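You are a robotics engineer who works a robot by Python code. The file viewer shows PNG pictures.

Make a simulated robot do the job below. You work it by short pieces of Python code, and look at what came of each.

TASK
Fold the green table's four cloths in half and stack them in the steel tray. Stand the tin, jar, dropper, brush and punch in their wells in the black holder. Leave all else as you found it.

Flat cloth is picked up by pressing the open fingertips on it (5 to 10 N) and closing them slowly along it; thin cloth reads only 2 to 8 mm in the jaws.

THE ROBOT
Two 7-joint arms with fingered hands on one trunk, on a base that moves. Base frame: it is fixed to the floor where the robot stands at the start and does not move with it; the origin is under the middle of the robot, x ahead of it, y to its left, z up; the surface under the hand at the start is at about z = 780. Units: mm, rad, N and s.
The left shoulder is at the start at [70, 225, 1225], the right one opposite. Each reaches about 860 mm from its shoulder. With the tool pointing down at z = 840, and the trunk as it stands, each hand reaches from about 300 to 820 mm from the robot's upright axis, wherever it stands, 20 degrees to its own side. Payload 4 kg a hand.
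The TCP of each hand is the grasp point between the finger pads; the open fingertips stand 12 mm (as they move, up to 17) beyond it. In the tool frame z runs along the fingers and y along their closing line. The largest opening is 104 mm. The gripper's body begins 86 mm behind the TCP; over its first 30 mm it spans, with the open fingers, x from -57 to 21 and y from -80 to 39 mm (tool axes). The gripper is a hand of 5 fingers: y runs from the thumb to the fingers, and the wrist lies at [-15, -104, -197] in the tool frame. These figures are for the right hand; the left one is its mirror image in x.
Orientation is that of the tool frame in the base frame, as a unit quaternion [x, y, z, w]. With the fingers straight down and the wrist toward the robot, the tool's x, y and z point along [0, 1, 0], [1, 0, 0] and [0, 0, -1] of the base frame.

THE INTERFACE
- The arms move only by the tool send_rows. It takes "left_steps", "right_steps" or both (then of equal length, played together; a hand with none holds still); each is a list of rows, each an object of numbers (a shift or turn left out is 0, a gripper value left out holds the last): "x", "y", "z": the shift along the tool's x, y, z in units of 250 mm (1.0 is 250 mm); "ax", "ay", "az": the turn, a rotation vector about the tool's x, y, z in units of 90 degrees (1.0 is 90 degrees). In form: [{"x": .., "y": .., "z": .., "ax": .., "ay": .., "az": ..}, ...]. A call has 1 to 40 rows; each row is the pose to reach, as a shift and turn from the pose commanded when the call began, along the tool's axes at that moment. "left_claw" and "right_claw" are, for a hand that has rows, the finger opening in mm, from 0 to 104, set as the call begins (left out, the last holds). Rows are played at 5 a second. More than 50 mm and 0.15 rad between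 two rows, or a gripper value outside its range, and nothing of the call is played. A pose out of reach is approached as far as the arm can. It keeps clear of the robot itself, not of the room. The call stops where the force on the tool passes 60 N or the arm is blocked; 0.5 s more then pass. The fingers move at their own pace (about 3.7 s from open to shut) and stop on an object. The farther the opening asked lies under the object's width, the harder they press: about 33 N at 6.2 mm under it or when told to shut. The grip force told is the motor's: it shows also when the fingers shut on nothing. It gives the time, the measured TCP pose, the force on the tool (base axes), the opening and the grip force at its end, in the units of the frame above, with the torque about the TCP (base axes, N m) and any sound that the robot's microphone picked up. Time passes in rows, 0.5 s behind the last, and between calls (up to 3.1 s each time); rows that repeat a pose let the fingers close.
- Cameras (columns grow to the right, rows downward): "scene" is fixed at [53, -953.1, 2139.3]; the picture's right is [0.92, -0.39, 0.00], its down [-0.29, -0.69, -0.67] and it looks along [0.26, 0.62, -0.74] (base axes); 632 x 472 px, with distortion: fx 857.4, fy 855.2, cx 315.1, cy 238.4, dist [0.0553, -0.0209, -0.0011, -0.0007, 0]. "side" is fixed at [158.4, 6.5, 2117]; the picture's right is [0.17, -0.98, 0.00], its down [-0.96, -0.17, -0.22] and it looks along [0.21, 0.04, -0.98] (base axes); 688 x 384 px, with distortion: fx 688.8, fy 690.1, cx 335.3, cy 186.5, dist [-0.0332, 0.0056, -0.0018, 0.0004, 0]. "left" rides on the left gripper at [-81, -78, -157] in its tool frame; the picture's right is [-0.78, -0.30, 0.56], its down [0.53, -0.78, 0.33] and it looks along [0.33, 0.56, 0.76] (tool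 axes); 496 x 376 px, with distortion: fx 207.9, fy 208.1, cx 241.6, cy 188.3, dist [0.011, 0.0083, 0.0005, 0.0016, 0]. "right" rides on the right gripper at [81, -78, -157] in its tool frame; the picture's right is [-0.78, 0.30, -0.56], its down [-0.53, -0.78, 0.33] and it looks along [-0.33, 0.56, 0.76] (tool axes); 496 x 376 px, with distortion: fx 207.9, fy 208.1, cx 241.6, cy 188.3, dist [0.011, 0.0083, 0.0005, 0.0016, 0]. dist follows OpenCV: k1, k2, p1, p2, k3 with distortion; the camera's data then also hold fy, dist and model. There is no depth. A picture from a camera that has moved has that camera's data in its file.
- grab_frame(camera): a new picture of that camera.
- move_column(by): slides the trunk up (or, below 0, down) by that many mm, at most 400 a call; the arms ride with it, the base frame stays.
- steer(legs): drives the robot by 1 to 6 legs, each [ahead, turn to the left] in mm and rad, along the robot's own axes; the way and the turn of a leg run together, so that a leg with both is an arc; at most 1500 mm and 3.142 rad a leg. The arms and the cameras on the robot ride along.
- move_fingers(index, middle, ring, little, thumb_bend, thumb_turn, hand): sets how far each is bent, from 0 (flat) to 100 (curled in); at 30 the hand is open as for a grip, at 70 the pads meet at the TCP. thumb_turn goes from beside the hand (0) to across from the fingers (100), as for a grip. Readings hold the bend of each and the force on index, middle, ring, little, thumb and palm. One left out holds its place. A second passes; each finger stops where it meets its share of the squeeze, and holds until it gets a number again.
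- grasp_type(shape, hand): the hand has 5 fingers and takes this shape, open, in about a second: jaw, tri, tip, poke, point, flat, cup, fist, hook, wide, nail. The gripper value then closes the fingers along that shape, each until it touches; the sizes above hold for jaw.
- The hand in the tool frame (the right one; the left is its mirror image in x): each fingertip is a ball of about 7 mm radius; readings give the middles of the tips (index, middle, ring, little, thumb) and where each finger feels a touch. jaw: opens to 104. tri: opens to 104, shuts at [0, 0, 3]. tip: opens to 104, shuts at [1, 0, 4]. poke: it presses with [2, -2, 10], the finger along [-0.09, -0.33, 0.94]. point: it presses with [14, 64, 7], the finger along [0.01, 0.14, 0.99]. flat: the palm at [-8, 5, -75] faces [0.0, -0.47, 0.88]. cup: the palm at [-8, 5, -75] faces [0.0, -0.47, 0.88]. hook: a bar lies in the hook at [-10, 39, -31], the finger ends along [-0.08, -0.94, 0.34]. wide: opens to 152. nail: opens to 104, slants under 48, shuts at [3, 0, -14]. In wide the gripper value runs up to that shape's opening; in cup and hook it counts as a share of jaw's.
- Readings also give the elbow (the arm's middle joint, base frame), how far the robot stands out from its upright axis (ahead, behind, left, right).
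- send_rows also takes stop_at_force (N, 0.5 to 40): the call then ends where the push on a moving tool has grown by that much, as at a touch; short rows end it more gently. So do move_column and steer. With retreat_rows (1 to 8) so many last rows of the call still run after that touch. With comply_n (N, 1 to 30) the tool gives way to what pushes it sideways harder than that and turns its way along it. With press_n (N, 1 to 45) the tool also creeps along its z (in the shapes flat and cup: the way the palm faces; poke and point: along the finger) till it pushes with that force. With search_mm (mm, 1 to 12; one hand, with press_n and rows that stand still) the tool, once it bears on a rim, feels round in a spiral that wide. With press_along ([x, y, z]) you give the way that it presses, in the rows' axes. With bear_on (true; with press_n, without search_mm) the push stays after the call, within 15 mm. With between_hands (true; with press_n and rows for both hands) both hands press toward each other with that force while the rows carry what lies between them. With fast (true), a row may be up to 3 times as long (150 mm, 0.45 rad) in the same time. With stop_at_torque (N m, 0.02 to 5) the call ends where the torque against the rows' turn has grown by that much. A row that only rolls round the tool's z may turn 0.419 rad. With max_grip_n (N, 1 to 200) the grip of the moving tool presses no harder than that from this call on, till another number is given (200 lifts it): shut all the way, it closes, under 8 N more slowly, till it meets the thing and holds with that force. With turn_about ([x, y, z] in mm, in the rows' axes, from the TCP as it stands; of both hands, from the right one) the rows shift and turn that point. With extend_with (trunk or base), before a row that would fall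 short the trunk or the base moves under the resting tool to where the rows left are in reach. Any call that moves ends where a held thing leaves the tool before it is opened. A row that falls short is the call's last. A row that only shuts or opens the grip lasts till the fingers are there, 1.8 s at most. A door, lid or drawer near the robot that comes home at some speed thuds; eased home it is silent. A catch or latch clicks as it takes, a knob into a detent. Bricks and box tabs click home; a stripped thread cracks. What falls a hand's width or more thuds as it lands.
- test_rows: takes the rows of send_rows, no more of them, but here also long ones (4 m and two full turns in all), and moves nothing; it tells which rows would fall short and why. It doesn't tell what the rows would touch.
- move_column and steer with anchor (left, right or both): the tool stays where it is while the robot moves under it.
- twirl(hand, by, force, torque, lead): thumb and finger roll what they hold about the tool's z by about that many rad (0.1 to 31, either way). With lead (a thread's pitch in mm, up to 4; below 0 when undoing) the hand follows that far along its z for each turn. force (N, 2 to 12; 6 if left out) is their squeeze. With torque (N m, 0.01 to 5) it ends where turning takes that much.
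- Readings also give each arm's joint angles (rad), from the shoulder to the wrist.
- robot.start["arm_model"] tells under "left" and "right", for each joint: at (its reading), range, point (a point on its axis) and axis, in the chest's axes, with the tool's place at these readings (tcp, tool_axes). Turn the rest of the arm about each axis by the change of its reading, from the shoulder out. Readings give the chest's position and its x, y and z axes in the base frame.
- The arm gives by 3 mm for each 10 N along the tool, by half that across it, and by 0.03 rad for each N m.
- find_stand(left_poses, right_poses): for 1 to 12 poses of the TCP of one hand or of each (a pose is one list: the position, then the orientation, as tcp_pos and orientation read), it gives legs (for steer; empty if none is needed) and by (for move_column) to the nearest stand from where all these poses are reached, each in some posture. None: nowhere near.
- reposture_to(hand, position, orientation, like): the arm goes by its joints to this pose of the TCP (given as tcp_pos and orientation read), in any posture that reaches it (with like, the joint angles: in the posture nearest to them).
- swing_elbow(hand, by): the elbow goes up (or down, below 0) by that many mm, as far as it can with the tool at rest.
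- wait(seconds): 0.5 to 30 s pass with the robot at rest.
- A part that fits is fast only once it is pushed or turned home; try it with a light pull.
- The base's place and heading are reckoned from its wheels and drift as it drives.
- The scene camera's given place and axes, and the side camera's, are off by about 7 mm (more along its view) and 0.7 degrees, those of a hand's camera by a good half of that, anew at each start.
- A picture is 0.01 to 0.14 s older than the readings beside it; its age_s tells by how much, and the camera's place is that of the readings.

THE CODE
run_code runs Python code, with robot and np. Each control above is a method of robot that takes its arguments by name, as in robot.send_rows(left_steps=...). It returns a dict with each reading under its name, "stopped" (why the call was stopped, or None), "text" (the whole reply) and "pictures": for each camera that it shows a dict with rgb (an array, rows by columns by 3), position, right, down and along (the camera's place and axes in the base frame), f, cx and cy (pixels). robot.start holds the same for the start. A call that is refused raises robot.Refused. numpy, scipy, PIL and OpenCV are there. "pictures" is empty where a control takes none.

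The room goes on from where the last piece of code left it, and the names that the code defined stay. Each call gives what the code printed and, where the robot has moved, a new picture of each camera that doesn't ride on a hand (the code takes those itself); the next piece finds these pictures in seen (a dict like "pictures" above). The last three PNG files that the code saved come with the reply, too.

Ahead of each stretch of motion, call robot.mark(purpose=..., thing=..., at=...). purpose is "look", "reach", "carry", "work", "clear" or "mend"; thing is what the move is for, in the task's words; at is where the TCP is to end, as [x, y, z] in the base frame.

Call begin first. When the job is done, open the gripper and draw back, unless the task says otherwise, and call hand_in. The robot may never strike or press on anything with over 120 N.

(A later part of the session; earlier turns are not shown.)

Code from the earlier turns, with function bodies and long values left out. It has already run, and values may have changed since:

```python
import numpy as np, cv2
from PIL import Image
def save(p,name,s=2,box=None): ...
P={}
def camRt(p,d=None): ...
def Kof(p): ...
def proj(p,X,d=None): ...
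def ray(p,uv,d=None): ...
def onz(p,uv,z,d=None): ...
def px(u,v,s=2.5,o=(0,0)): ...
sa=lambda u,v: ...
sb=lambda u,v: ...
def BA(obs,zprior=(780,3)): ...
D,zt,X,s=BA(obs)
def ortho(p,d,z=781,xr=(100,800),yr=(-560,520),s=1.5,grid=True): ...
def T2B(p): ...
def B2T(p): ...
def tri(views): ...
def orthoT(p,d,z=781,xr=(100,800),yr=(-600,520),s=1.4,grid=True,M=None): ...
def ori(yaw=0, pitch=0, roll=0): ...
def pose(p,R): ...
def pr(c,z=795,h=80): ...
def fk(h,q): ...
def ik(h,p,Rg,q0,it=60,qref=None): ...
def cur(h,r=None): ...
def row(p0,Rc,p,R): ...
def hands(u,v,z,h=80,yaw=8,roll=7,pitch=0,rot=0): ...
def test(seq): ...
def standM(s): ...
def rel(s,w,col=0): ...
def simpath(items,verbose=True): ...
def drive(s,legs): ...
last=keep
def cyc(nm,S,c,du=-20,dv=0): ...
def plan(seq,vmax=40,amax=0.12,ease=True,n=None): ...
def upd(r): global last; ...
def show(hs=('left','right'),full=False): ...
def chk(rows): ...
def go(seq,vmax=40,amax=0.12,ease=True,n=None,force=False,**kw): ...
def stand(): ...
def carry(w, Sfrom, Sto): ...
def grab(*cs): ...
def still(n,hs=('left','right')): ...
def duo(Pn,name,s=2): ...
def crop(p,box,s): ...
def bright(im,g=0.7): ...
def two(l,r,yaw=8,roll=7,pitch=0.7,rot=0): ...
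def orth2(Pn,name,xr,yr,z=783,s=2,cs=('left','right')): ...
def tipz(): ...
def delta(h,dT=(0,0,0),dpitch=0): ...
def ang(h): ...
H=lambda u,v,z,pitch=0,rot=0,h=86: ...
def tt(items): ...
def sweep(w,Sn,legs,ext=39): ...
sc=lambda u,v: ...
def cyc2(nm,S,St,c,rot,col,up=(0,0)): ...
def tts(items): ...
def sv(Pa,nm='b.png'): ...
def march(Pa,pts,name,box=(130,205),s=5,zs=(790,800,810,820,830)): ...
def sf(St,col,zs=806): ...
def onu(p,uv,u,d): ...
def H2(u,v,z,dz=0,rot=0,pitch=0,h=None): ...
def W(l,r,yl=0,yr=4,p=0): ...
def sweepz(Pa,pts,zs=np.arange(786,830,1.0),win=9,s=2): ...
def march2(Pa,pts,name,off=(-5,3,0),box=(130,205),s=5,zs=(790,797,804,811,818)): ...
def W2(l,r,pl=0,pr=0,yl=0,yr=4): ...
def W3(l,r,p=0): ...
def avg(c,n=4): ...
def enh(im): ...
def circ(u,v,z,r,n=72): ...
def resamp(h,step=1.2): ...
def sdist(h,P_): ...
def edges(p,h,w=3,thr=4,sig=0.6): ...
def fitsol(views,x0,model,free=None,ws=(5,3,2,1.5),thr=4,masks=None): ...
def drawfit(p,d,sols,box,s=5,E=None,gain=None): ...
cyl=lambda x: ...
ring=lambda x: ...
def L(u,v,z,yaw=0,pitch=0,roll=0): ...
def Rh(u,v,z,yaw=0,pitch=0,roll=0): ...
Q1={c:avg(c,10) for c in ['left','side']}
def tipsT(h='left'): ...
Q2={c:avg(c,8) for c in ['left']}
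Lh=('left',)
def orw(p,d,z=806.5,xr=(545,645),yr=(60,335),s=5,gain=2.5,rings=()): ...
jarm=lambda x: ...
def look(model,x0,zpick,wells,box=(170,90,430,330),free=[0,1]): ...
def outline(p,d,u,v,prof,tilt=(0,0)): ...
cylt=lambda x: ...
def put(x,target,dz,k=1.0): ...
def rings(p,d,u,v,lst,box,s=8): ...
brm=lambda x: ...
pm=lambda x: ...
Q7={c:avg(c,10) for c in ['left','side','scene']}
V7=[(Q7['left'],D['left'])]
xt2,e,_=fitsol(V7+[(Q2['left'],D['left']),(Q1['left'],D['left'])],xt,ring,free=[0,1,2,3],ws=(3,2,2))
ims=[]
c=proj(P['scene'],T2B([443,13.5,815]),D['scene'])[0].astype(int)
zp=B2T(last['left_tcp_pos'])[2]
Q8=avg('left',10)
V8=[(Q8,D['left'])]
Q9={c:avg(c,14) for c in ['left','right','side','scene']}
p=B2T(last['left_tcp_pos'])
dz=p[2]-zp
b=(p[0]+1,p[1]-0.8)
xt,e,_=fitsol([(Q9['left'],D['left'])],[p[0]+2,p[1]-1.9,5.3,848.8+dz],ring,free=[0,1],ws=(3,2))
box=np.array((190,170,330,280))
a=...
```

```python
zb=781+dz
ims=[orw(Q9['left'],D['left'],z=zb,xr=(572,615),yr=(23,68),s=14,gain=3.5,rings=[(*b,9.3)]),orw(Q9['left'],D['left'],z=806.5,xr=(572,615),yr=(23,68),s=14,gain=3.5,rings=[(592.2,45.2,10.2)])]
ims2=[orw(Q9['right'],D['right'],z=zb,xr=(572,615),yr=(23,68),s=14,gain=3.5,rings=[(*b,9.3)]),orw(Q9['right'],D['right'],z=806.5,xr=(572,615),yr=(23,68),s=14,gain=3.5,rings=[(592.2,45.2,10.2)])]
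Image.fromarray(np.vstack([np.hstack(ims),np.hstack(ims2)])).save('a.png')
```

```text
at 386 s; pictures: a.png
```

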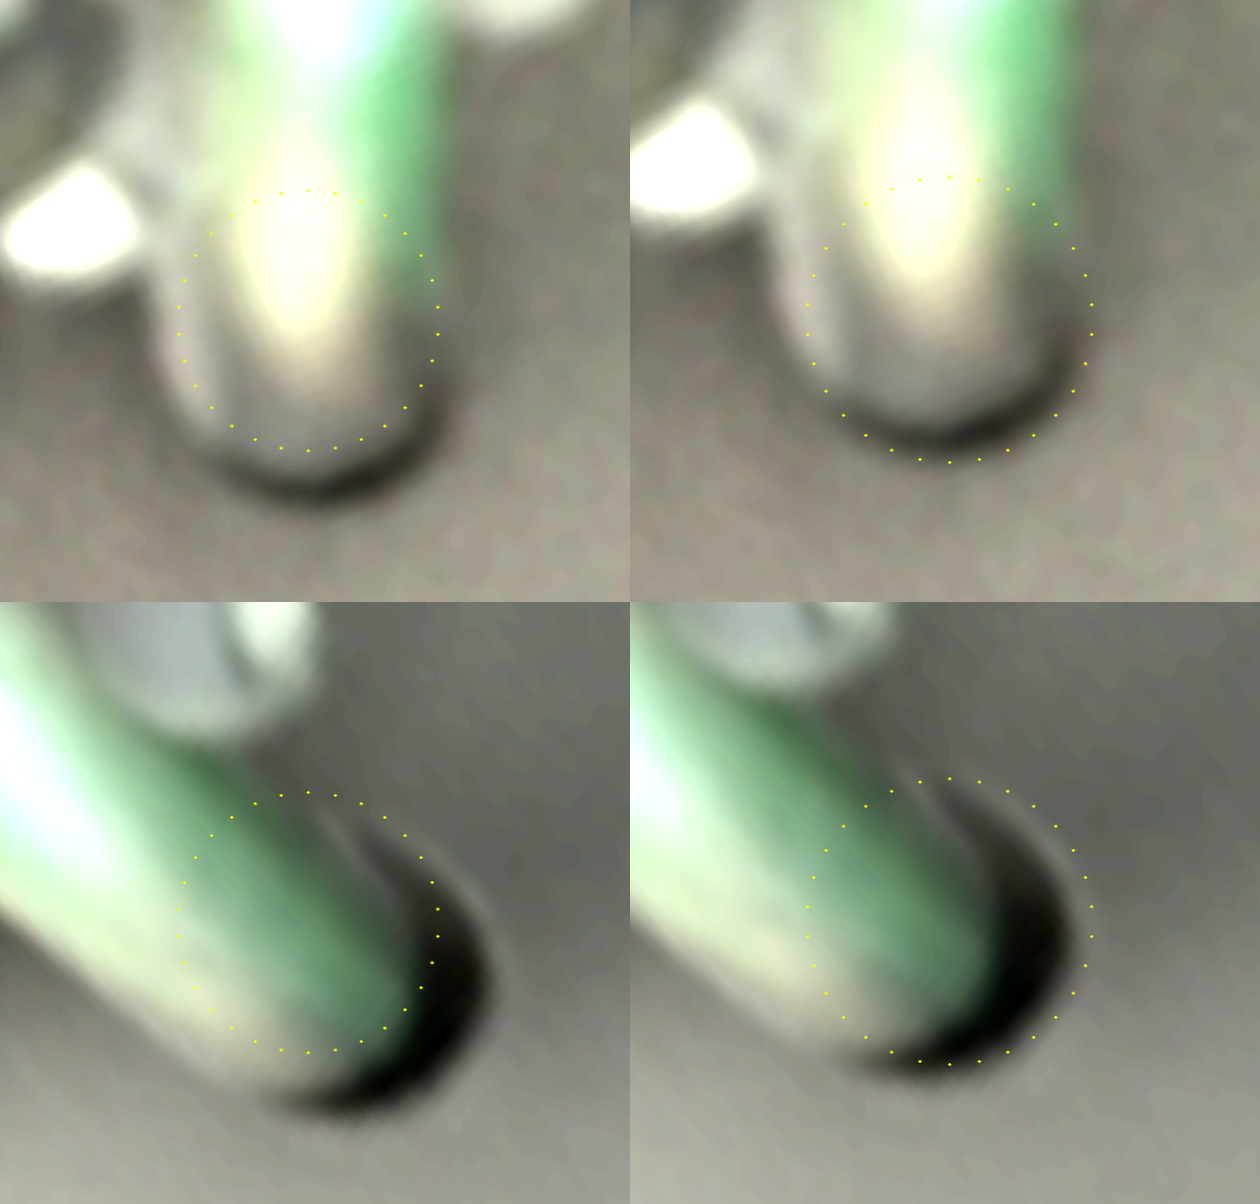

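```python
x=np.array([590.7,46.6,9.3,zb,0,4.0,-2.0]);tg=(592.6,45.25)
r=go([put(x,tg,-2.5,0.85),put(x,tg,-5,0.85),put(x,tg,786-x[3],0.85)],n=9,ease=False,stop_at_force=6);show(['left'],full=True)
Q6={c:avg(c,6) for c in ['left','right']}
Image.fromarray(np.hstack([crop(Q6['left'],(170,130,370,330),4),crop(Q6['right'],(0,20,200,220),4)])).save('a.png')
```

```text
t 387.8 stopped None base [55.8, -95.9, 0.629] chest z 1289.0 []
  left T [592.1  45.4 830.7] F [2.1, -0.7, 2.7] gap 12.2 grip 12.2 ff [7.1, 3.2, 0.0, 0.1, 9.5, 0.1] elb [ 218.  211. 1045.] q [0.7, 0.06, -0.83, 1.08, 0.84, -0.94, -0.52]
t 387.8 stopped None base [55.8, -95.9, 0.629] chest z 1289.0 []
  left T [592.1  45.4 830.7] F [2.1, -0.7, 2.7] gap 12.2 grip 12.2 ff [7.1, 3.2, 0.0, 0.1, 9.5, 0.1] elb [ 218.  211. 1045.] q [0.7, 0.06, -0.83, 1.08, 0.84, -0.94, -0.52]
    tips [[-9.1, 12.8, 4.2], [9.1, 10.7, 4.1], [25.2, -3.9, -65.5], [37.8, -4.9, -70.7], [1.0, -13.0, 1.4]]
at 388 s; pictures: scene, side, a.png
```

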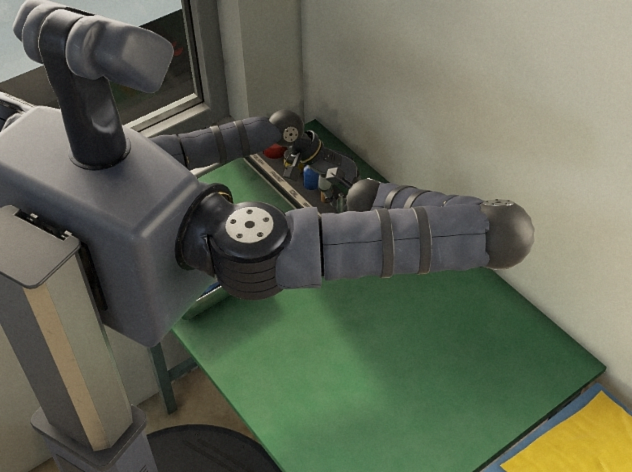

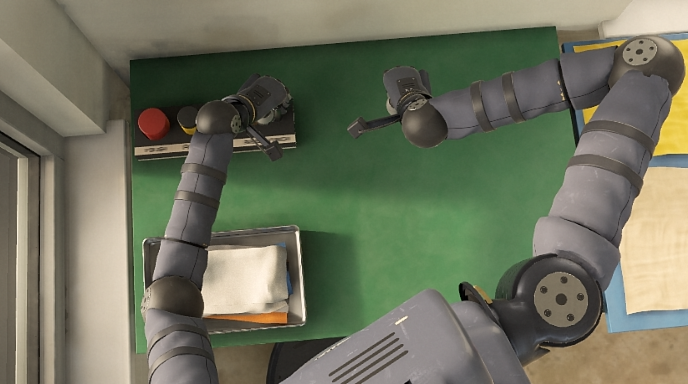

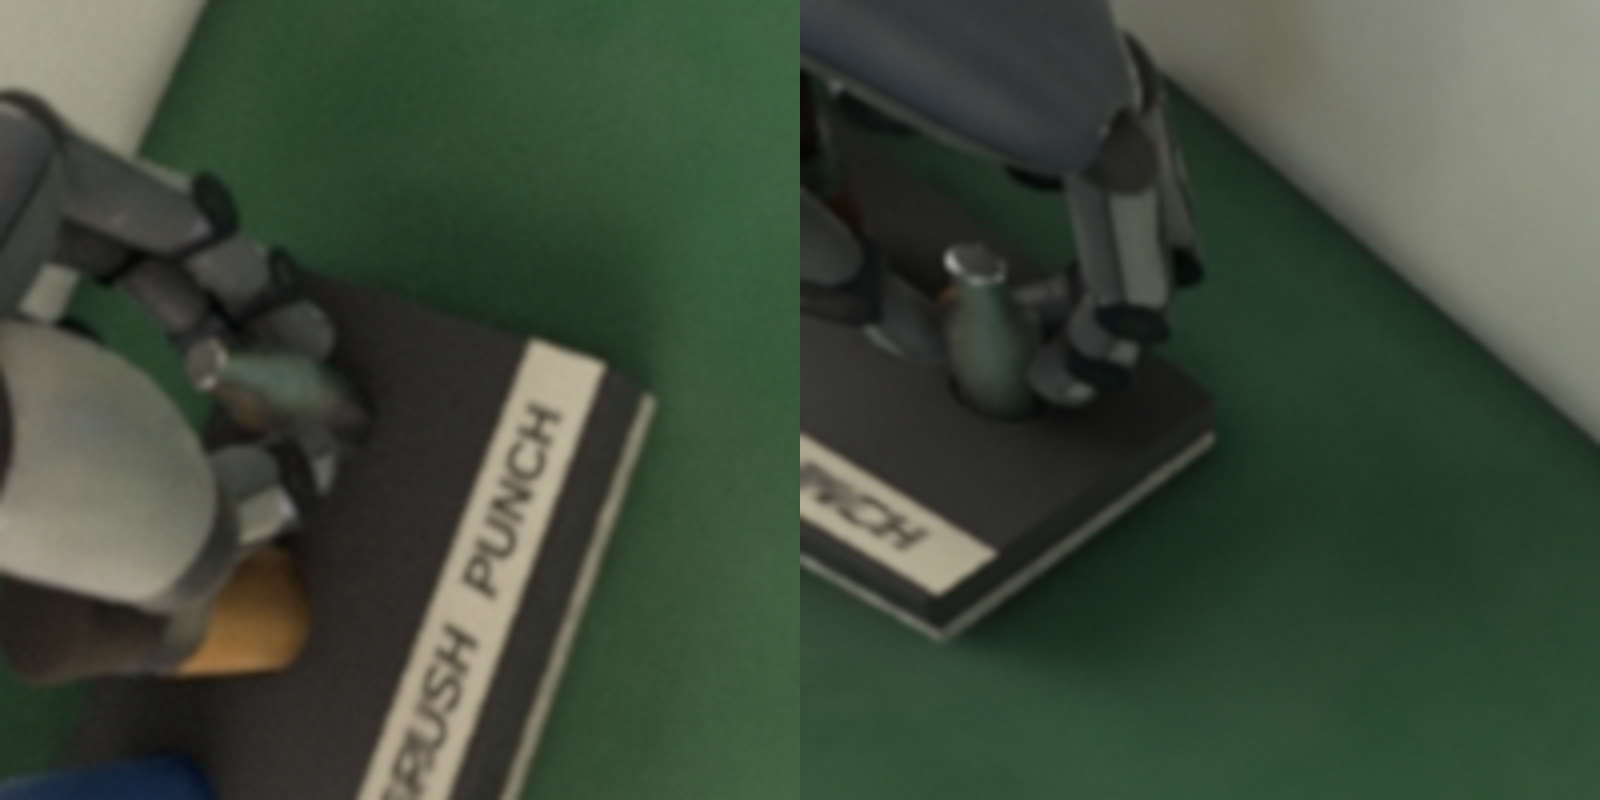

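```python
robot.mark(purpose='clear',thing='punch',at=[float(x) for x in T2B([480,30,950])])
r=upd(robot.send_rows(**still(3,Lh),left_claw=34));show(['left'])
r=go([L(592.3,45,866,-41),L(586,40,900,-41),L(540,30,935,-38),L(475,35,955,-33)],vmax=28)
F={c:avg(c,10) for c in ['left','right','side','scene']}
save(F['side'],'a.png',5,(120,80,320,360))
save(F['scene'],'b.png',7,(220,110,380,250))
save(F['left'],'c.png',2.5)
```

```text
t 389.6 stopped None base [55.8, -95.9, 0.629] chest z 1288.9 []
  left T [591.4  46.  828.6] F [0.9, -0.7, 0.5] gap 32.3 grip 0.0 ff [0.0, 0.1, 0.0, 0.0, 0.0, 0.0] elb [ 217.  211. 1044.] q [0.7, 0.06, -0.83, 1.07, 0.84, -0.94, -0.52]
t 392.1 stopped None base [55.8, -95.9, 0.629] chest z 1288.9 []
  left T [474.6  34.6 955. ] F [1.4, -0.7, 0.9] gap 32.3 grip 0.1 ff [0.1, 0.1, 0.1, 0.0, 0.0, 0.0] elb [ 157.  261. 1025.] q [0.57, 0.27, -0.81, 1.89, 0.62, -1.39, 0.05]
at 392 s; pictures: scene, side, a.png, b.png, c.png
```

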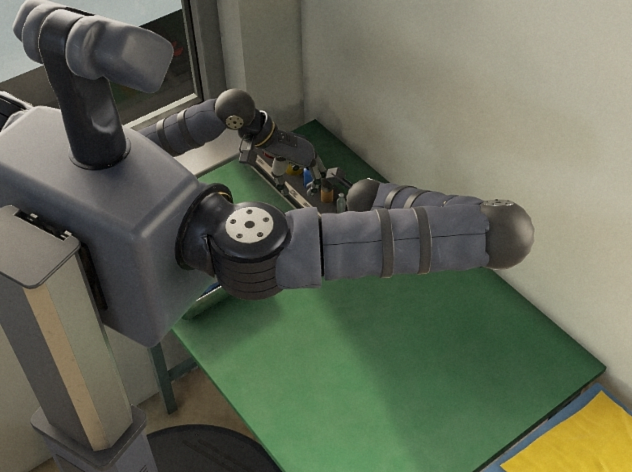

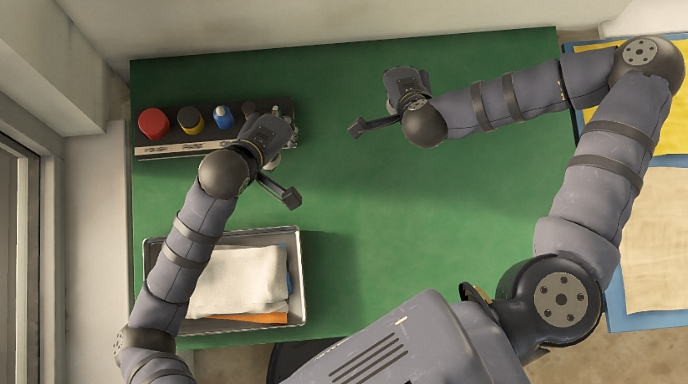

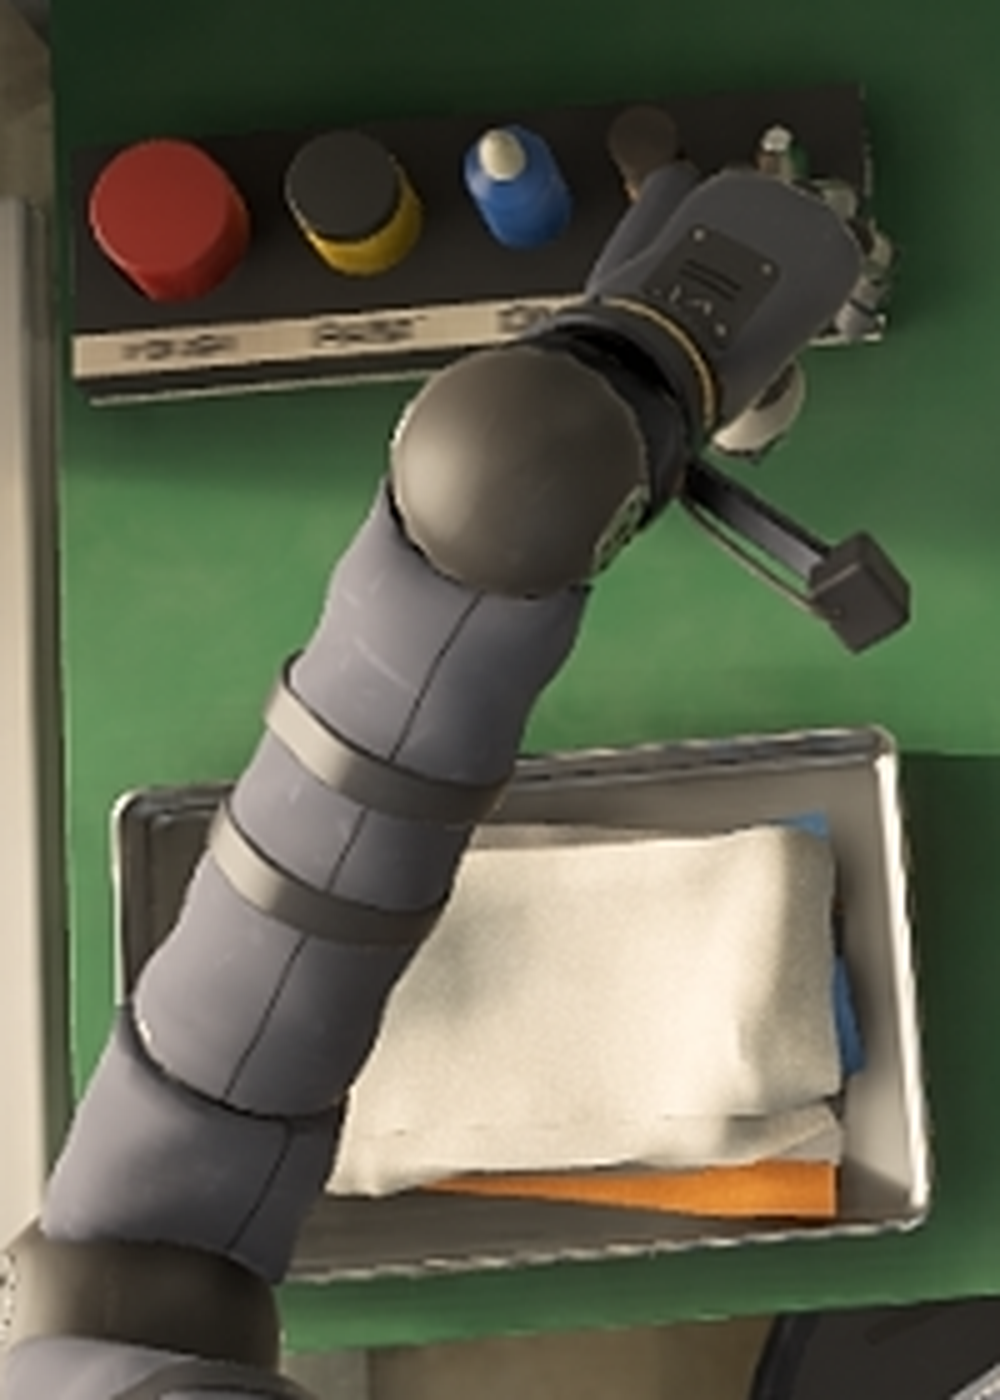

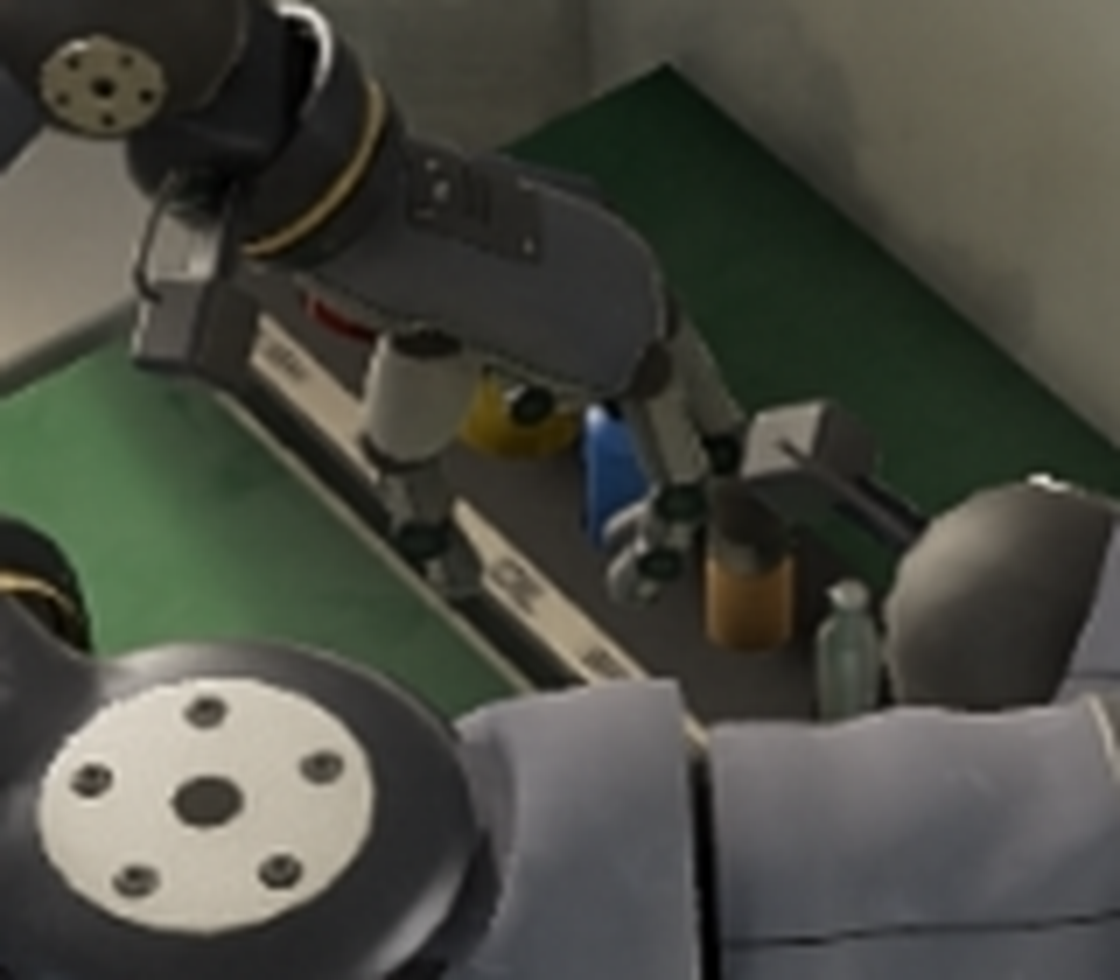

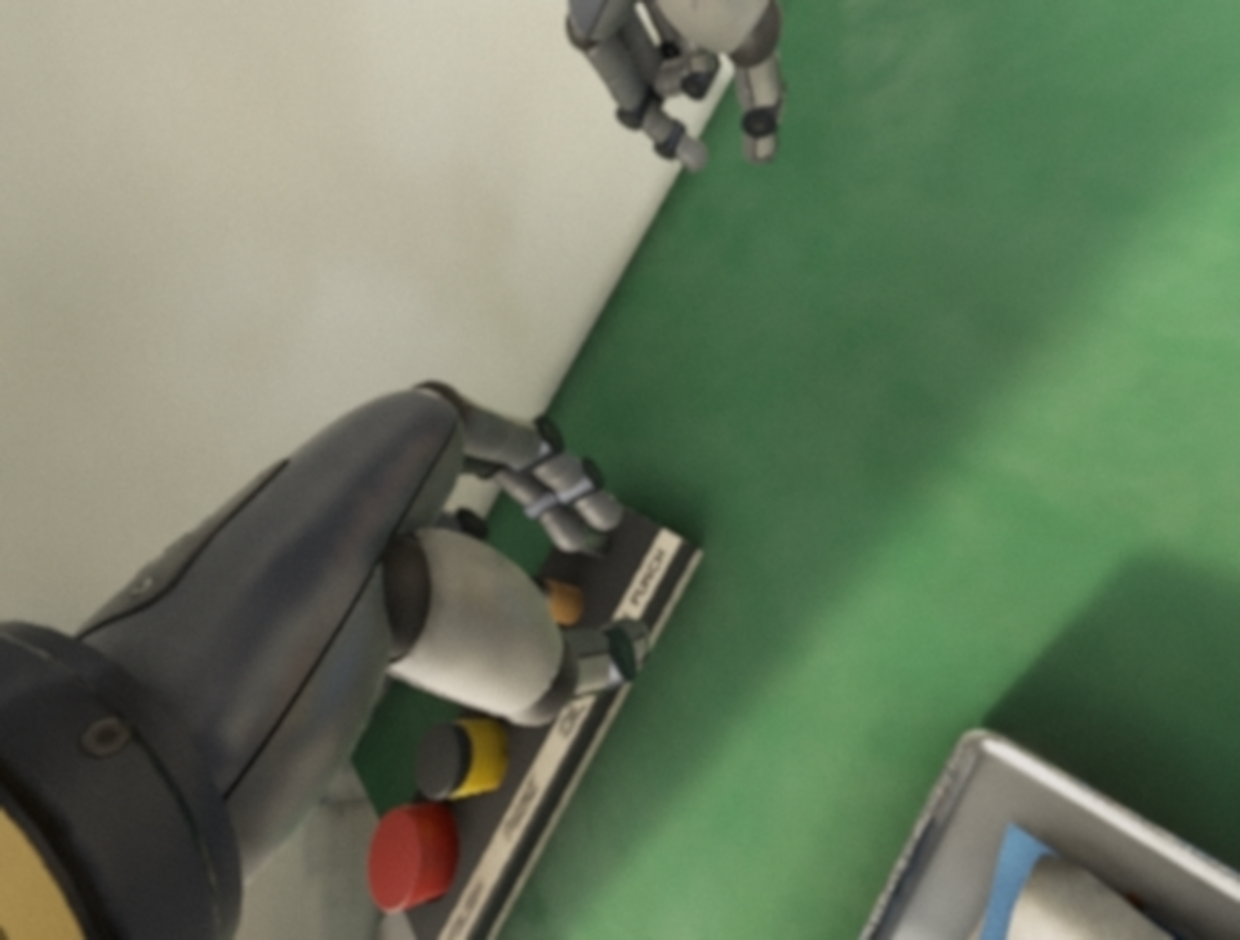

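```python
Image.fromarray(np.vstack([P['side']['rgb'],F['side']['rgb']])).resize((1376,1536),Image.LANCZOS).save('a.png')
def shift(box,c='side'):
    g=lambda p:cv2.cvtColor(p['rgb'],cv2.COLOR_RGB2GRAY).astype(np.float32)
    t=g(P[c])[box[1]:box[3],box[0]:box[2]];im=g(F[c])[box[1]-6:box[3]+6,box[0]-6:box[2]+6]
    m=cv2.matchTemplate(im,t,cv2.TM_CCOEFF_NORMED);i=np.unravel_index(m.argmax(),m.shape);return (i[1]-6,i[0]-6,round(float(m.max()),2))
print('tray corner',shift((285,220,308,240)),'holder label',shift((134,142,195,162)),'yellow',shift((566,40,600,62)))
Image.fromarray(np.hstack([crop(F['right'],(0,0,160,200),4)])).save('b.png')
```

```text
tray corner (np.int64(0), np.int64(0), 0.97) holder label (np.int64(0), np.int64(0), 0.85) yellow (np.int64(0), np.int64(0), 0.48)
at 392 s; pictures: a.png, b.png
```

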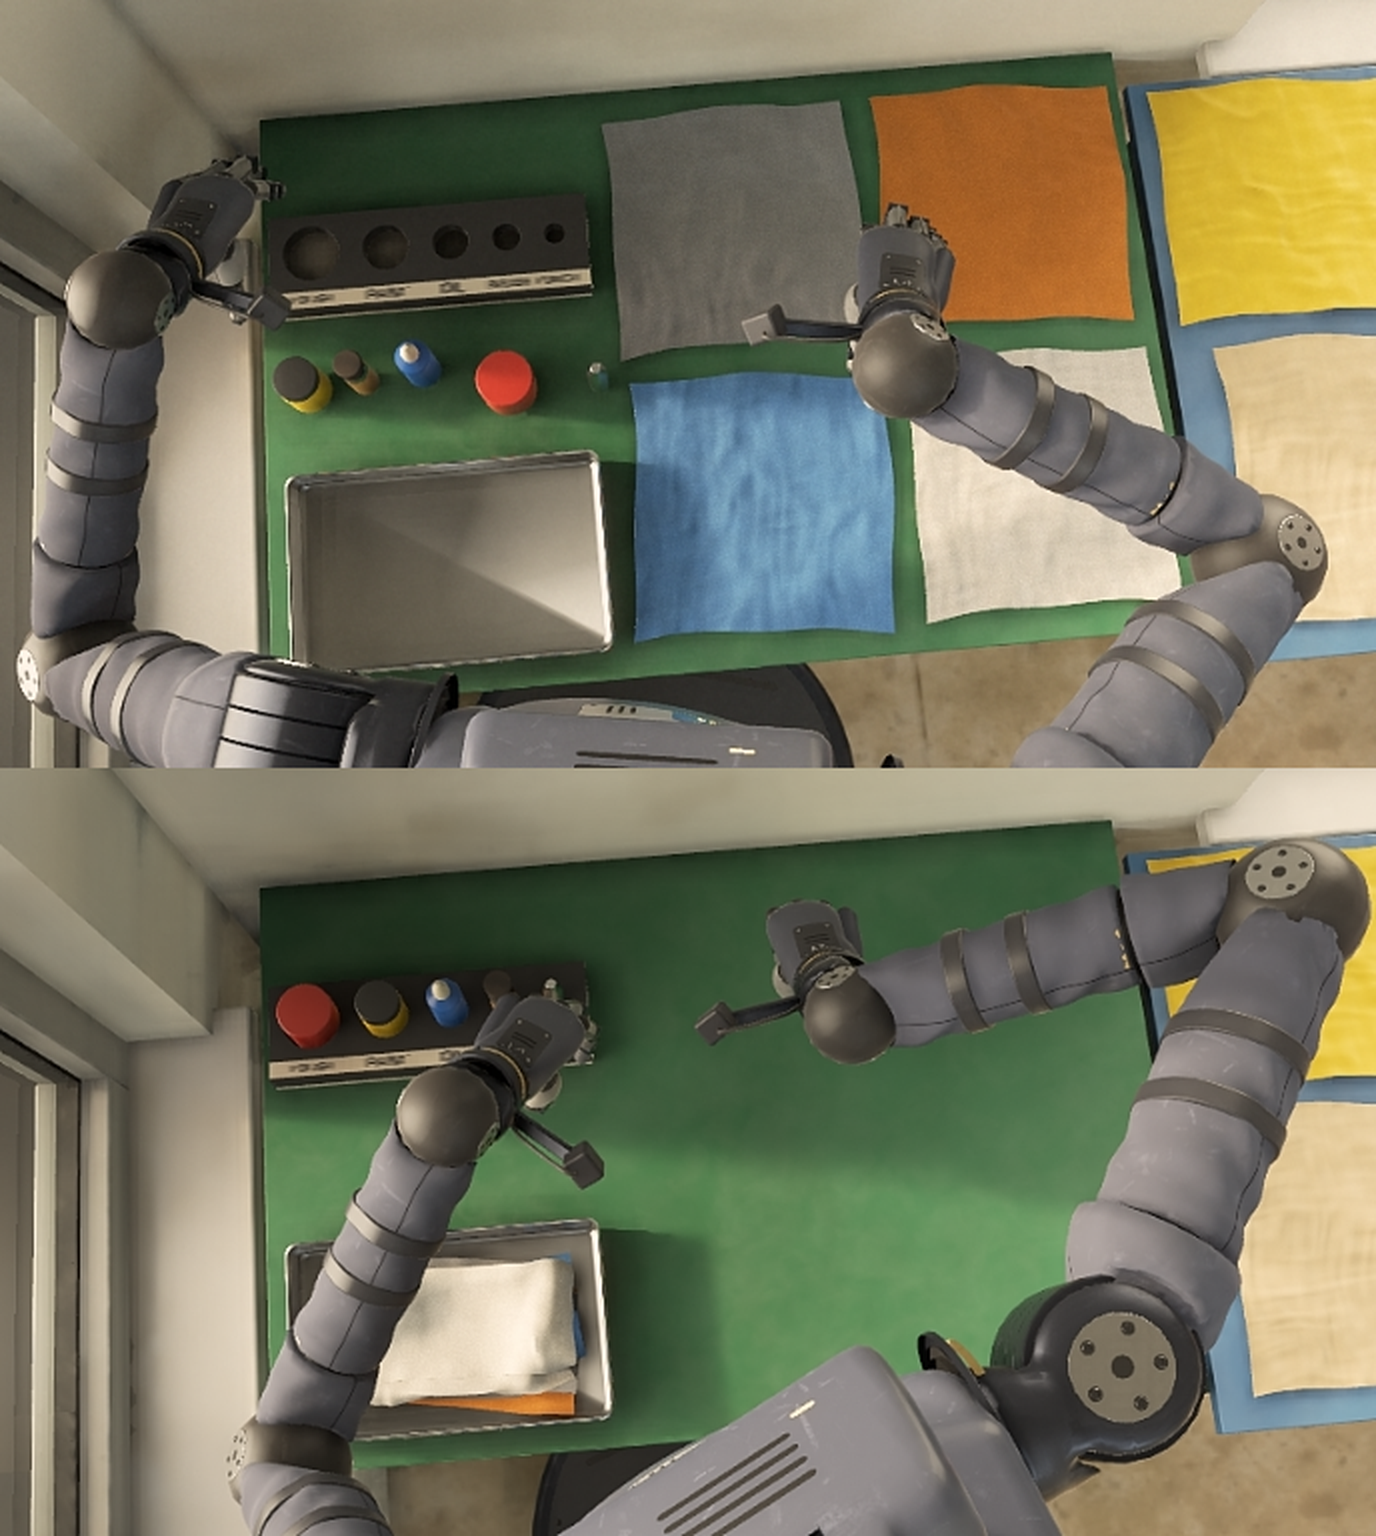

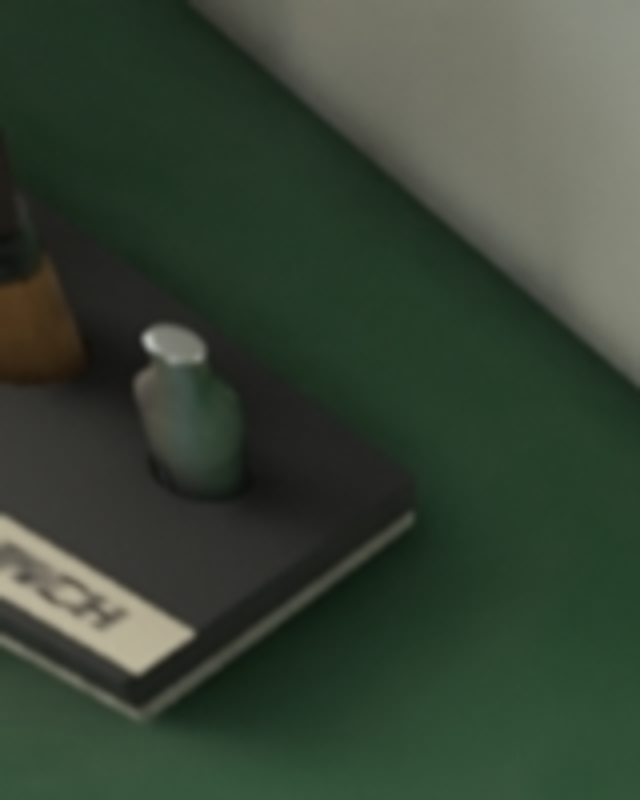

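Request:
hand_in()

```text
Handed in.
```

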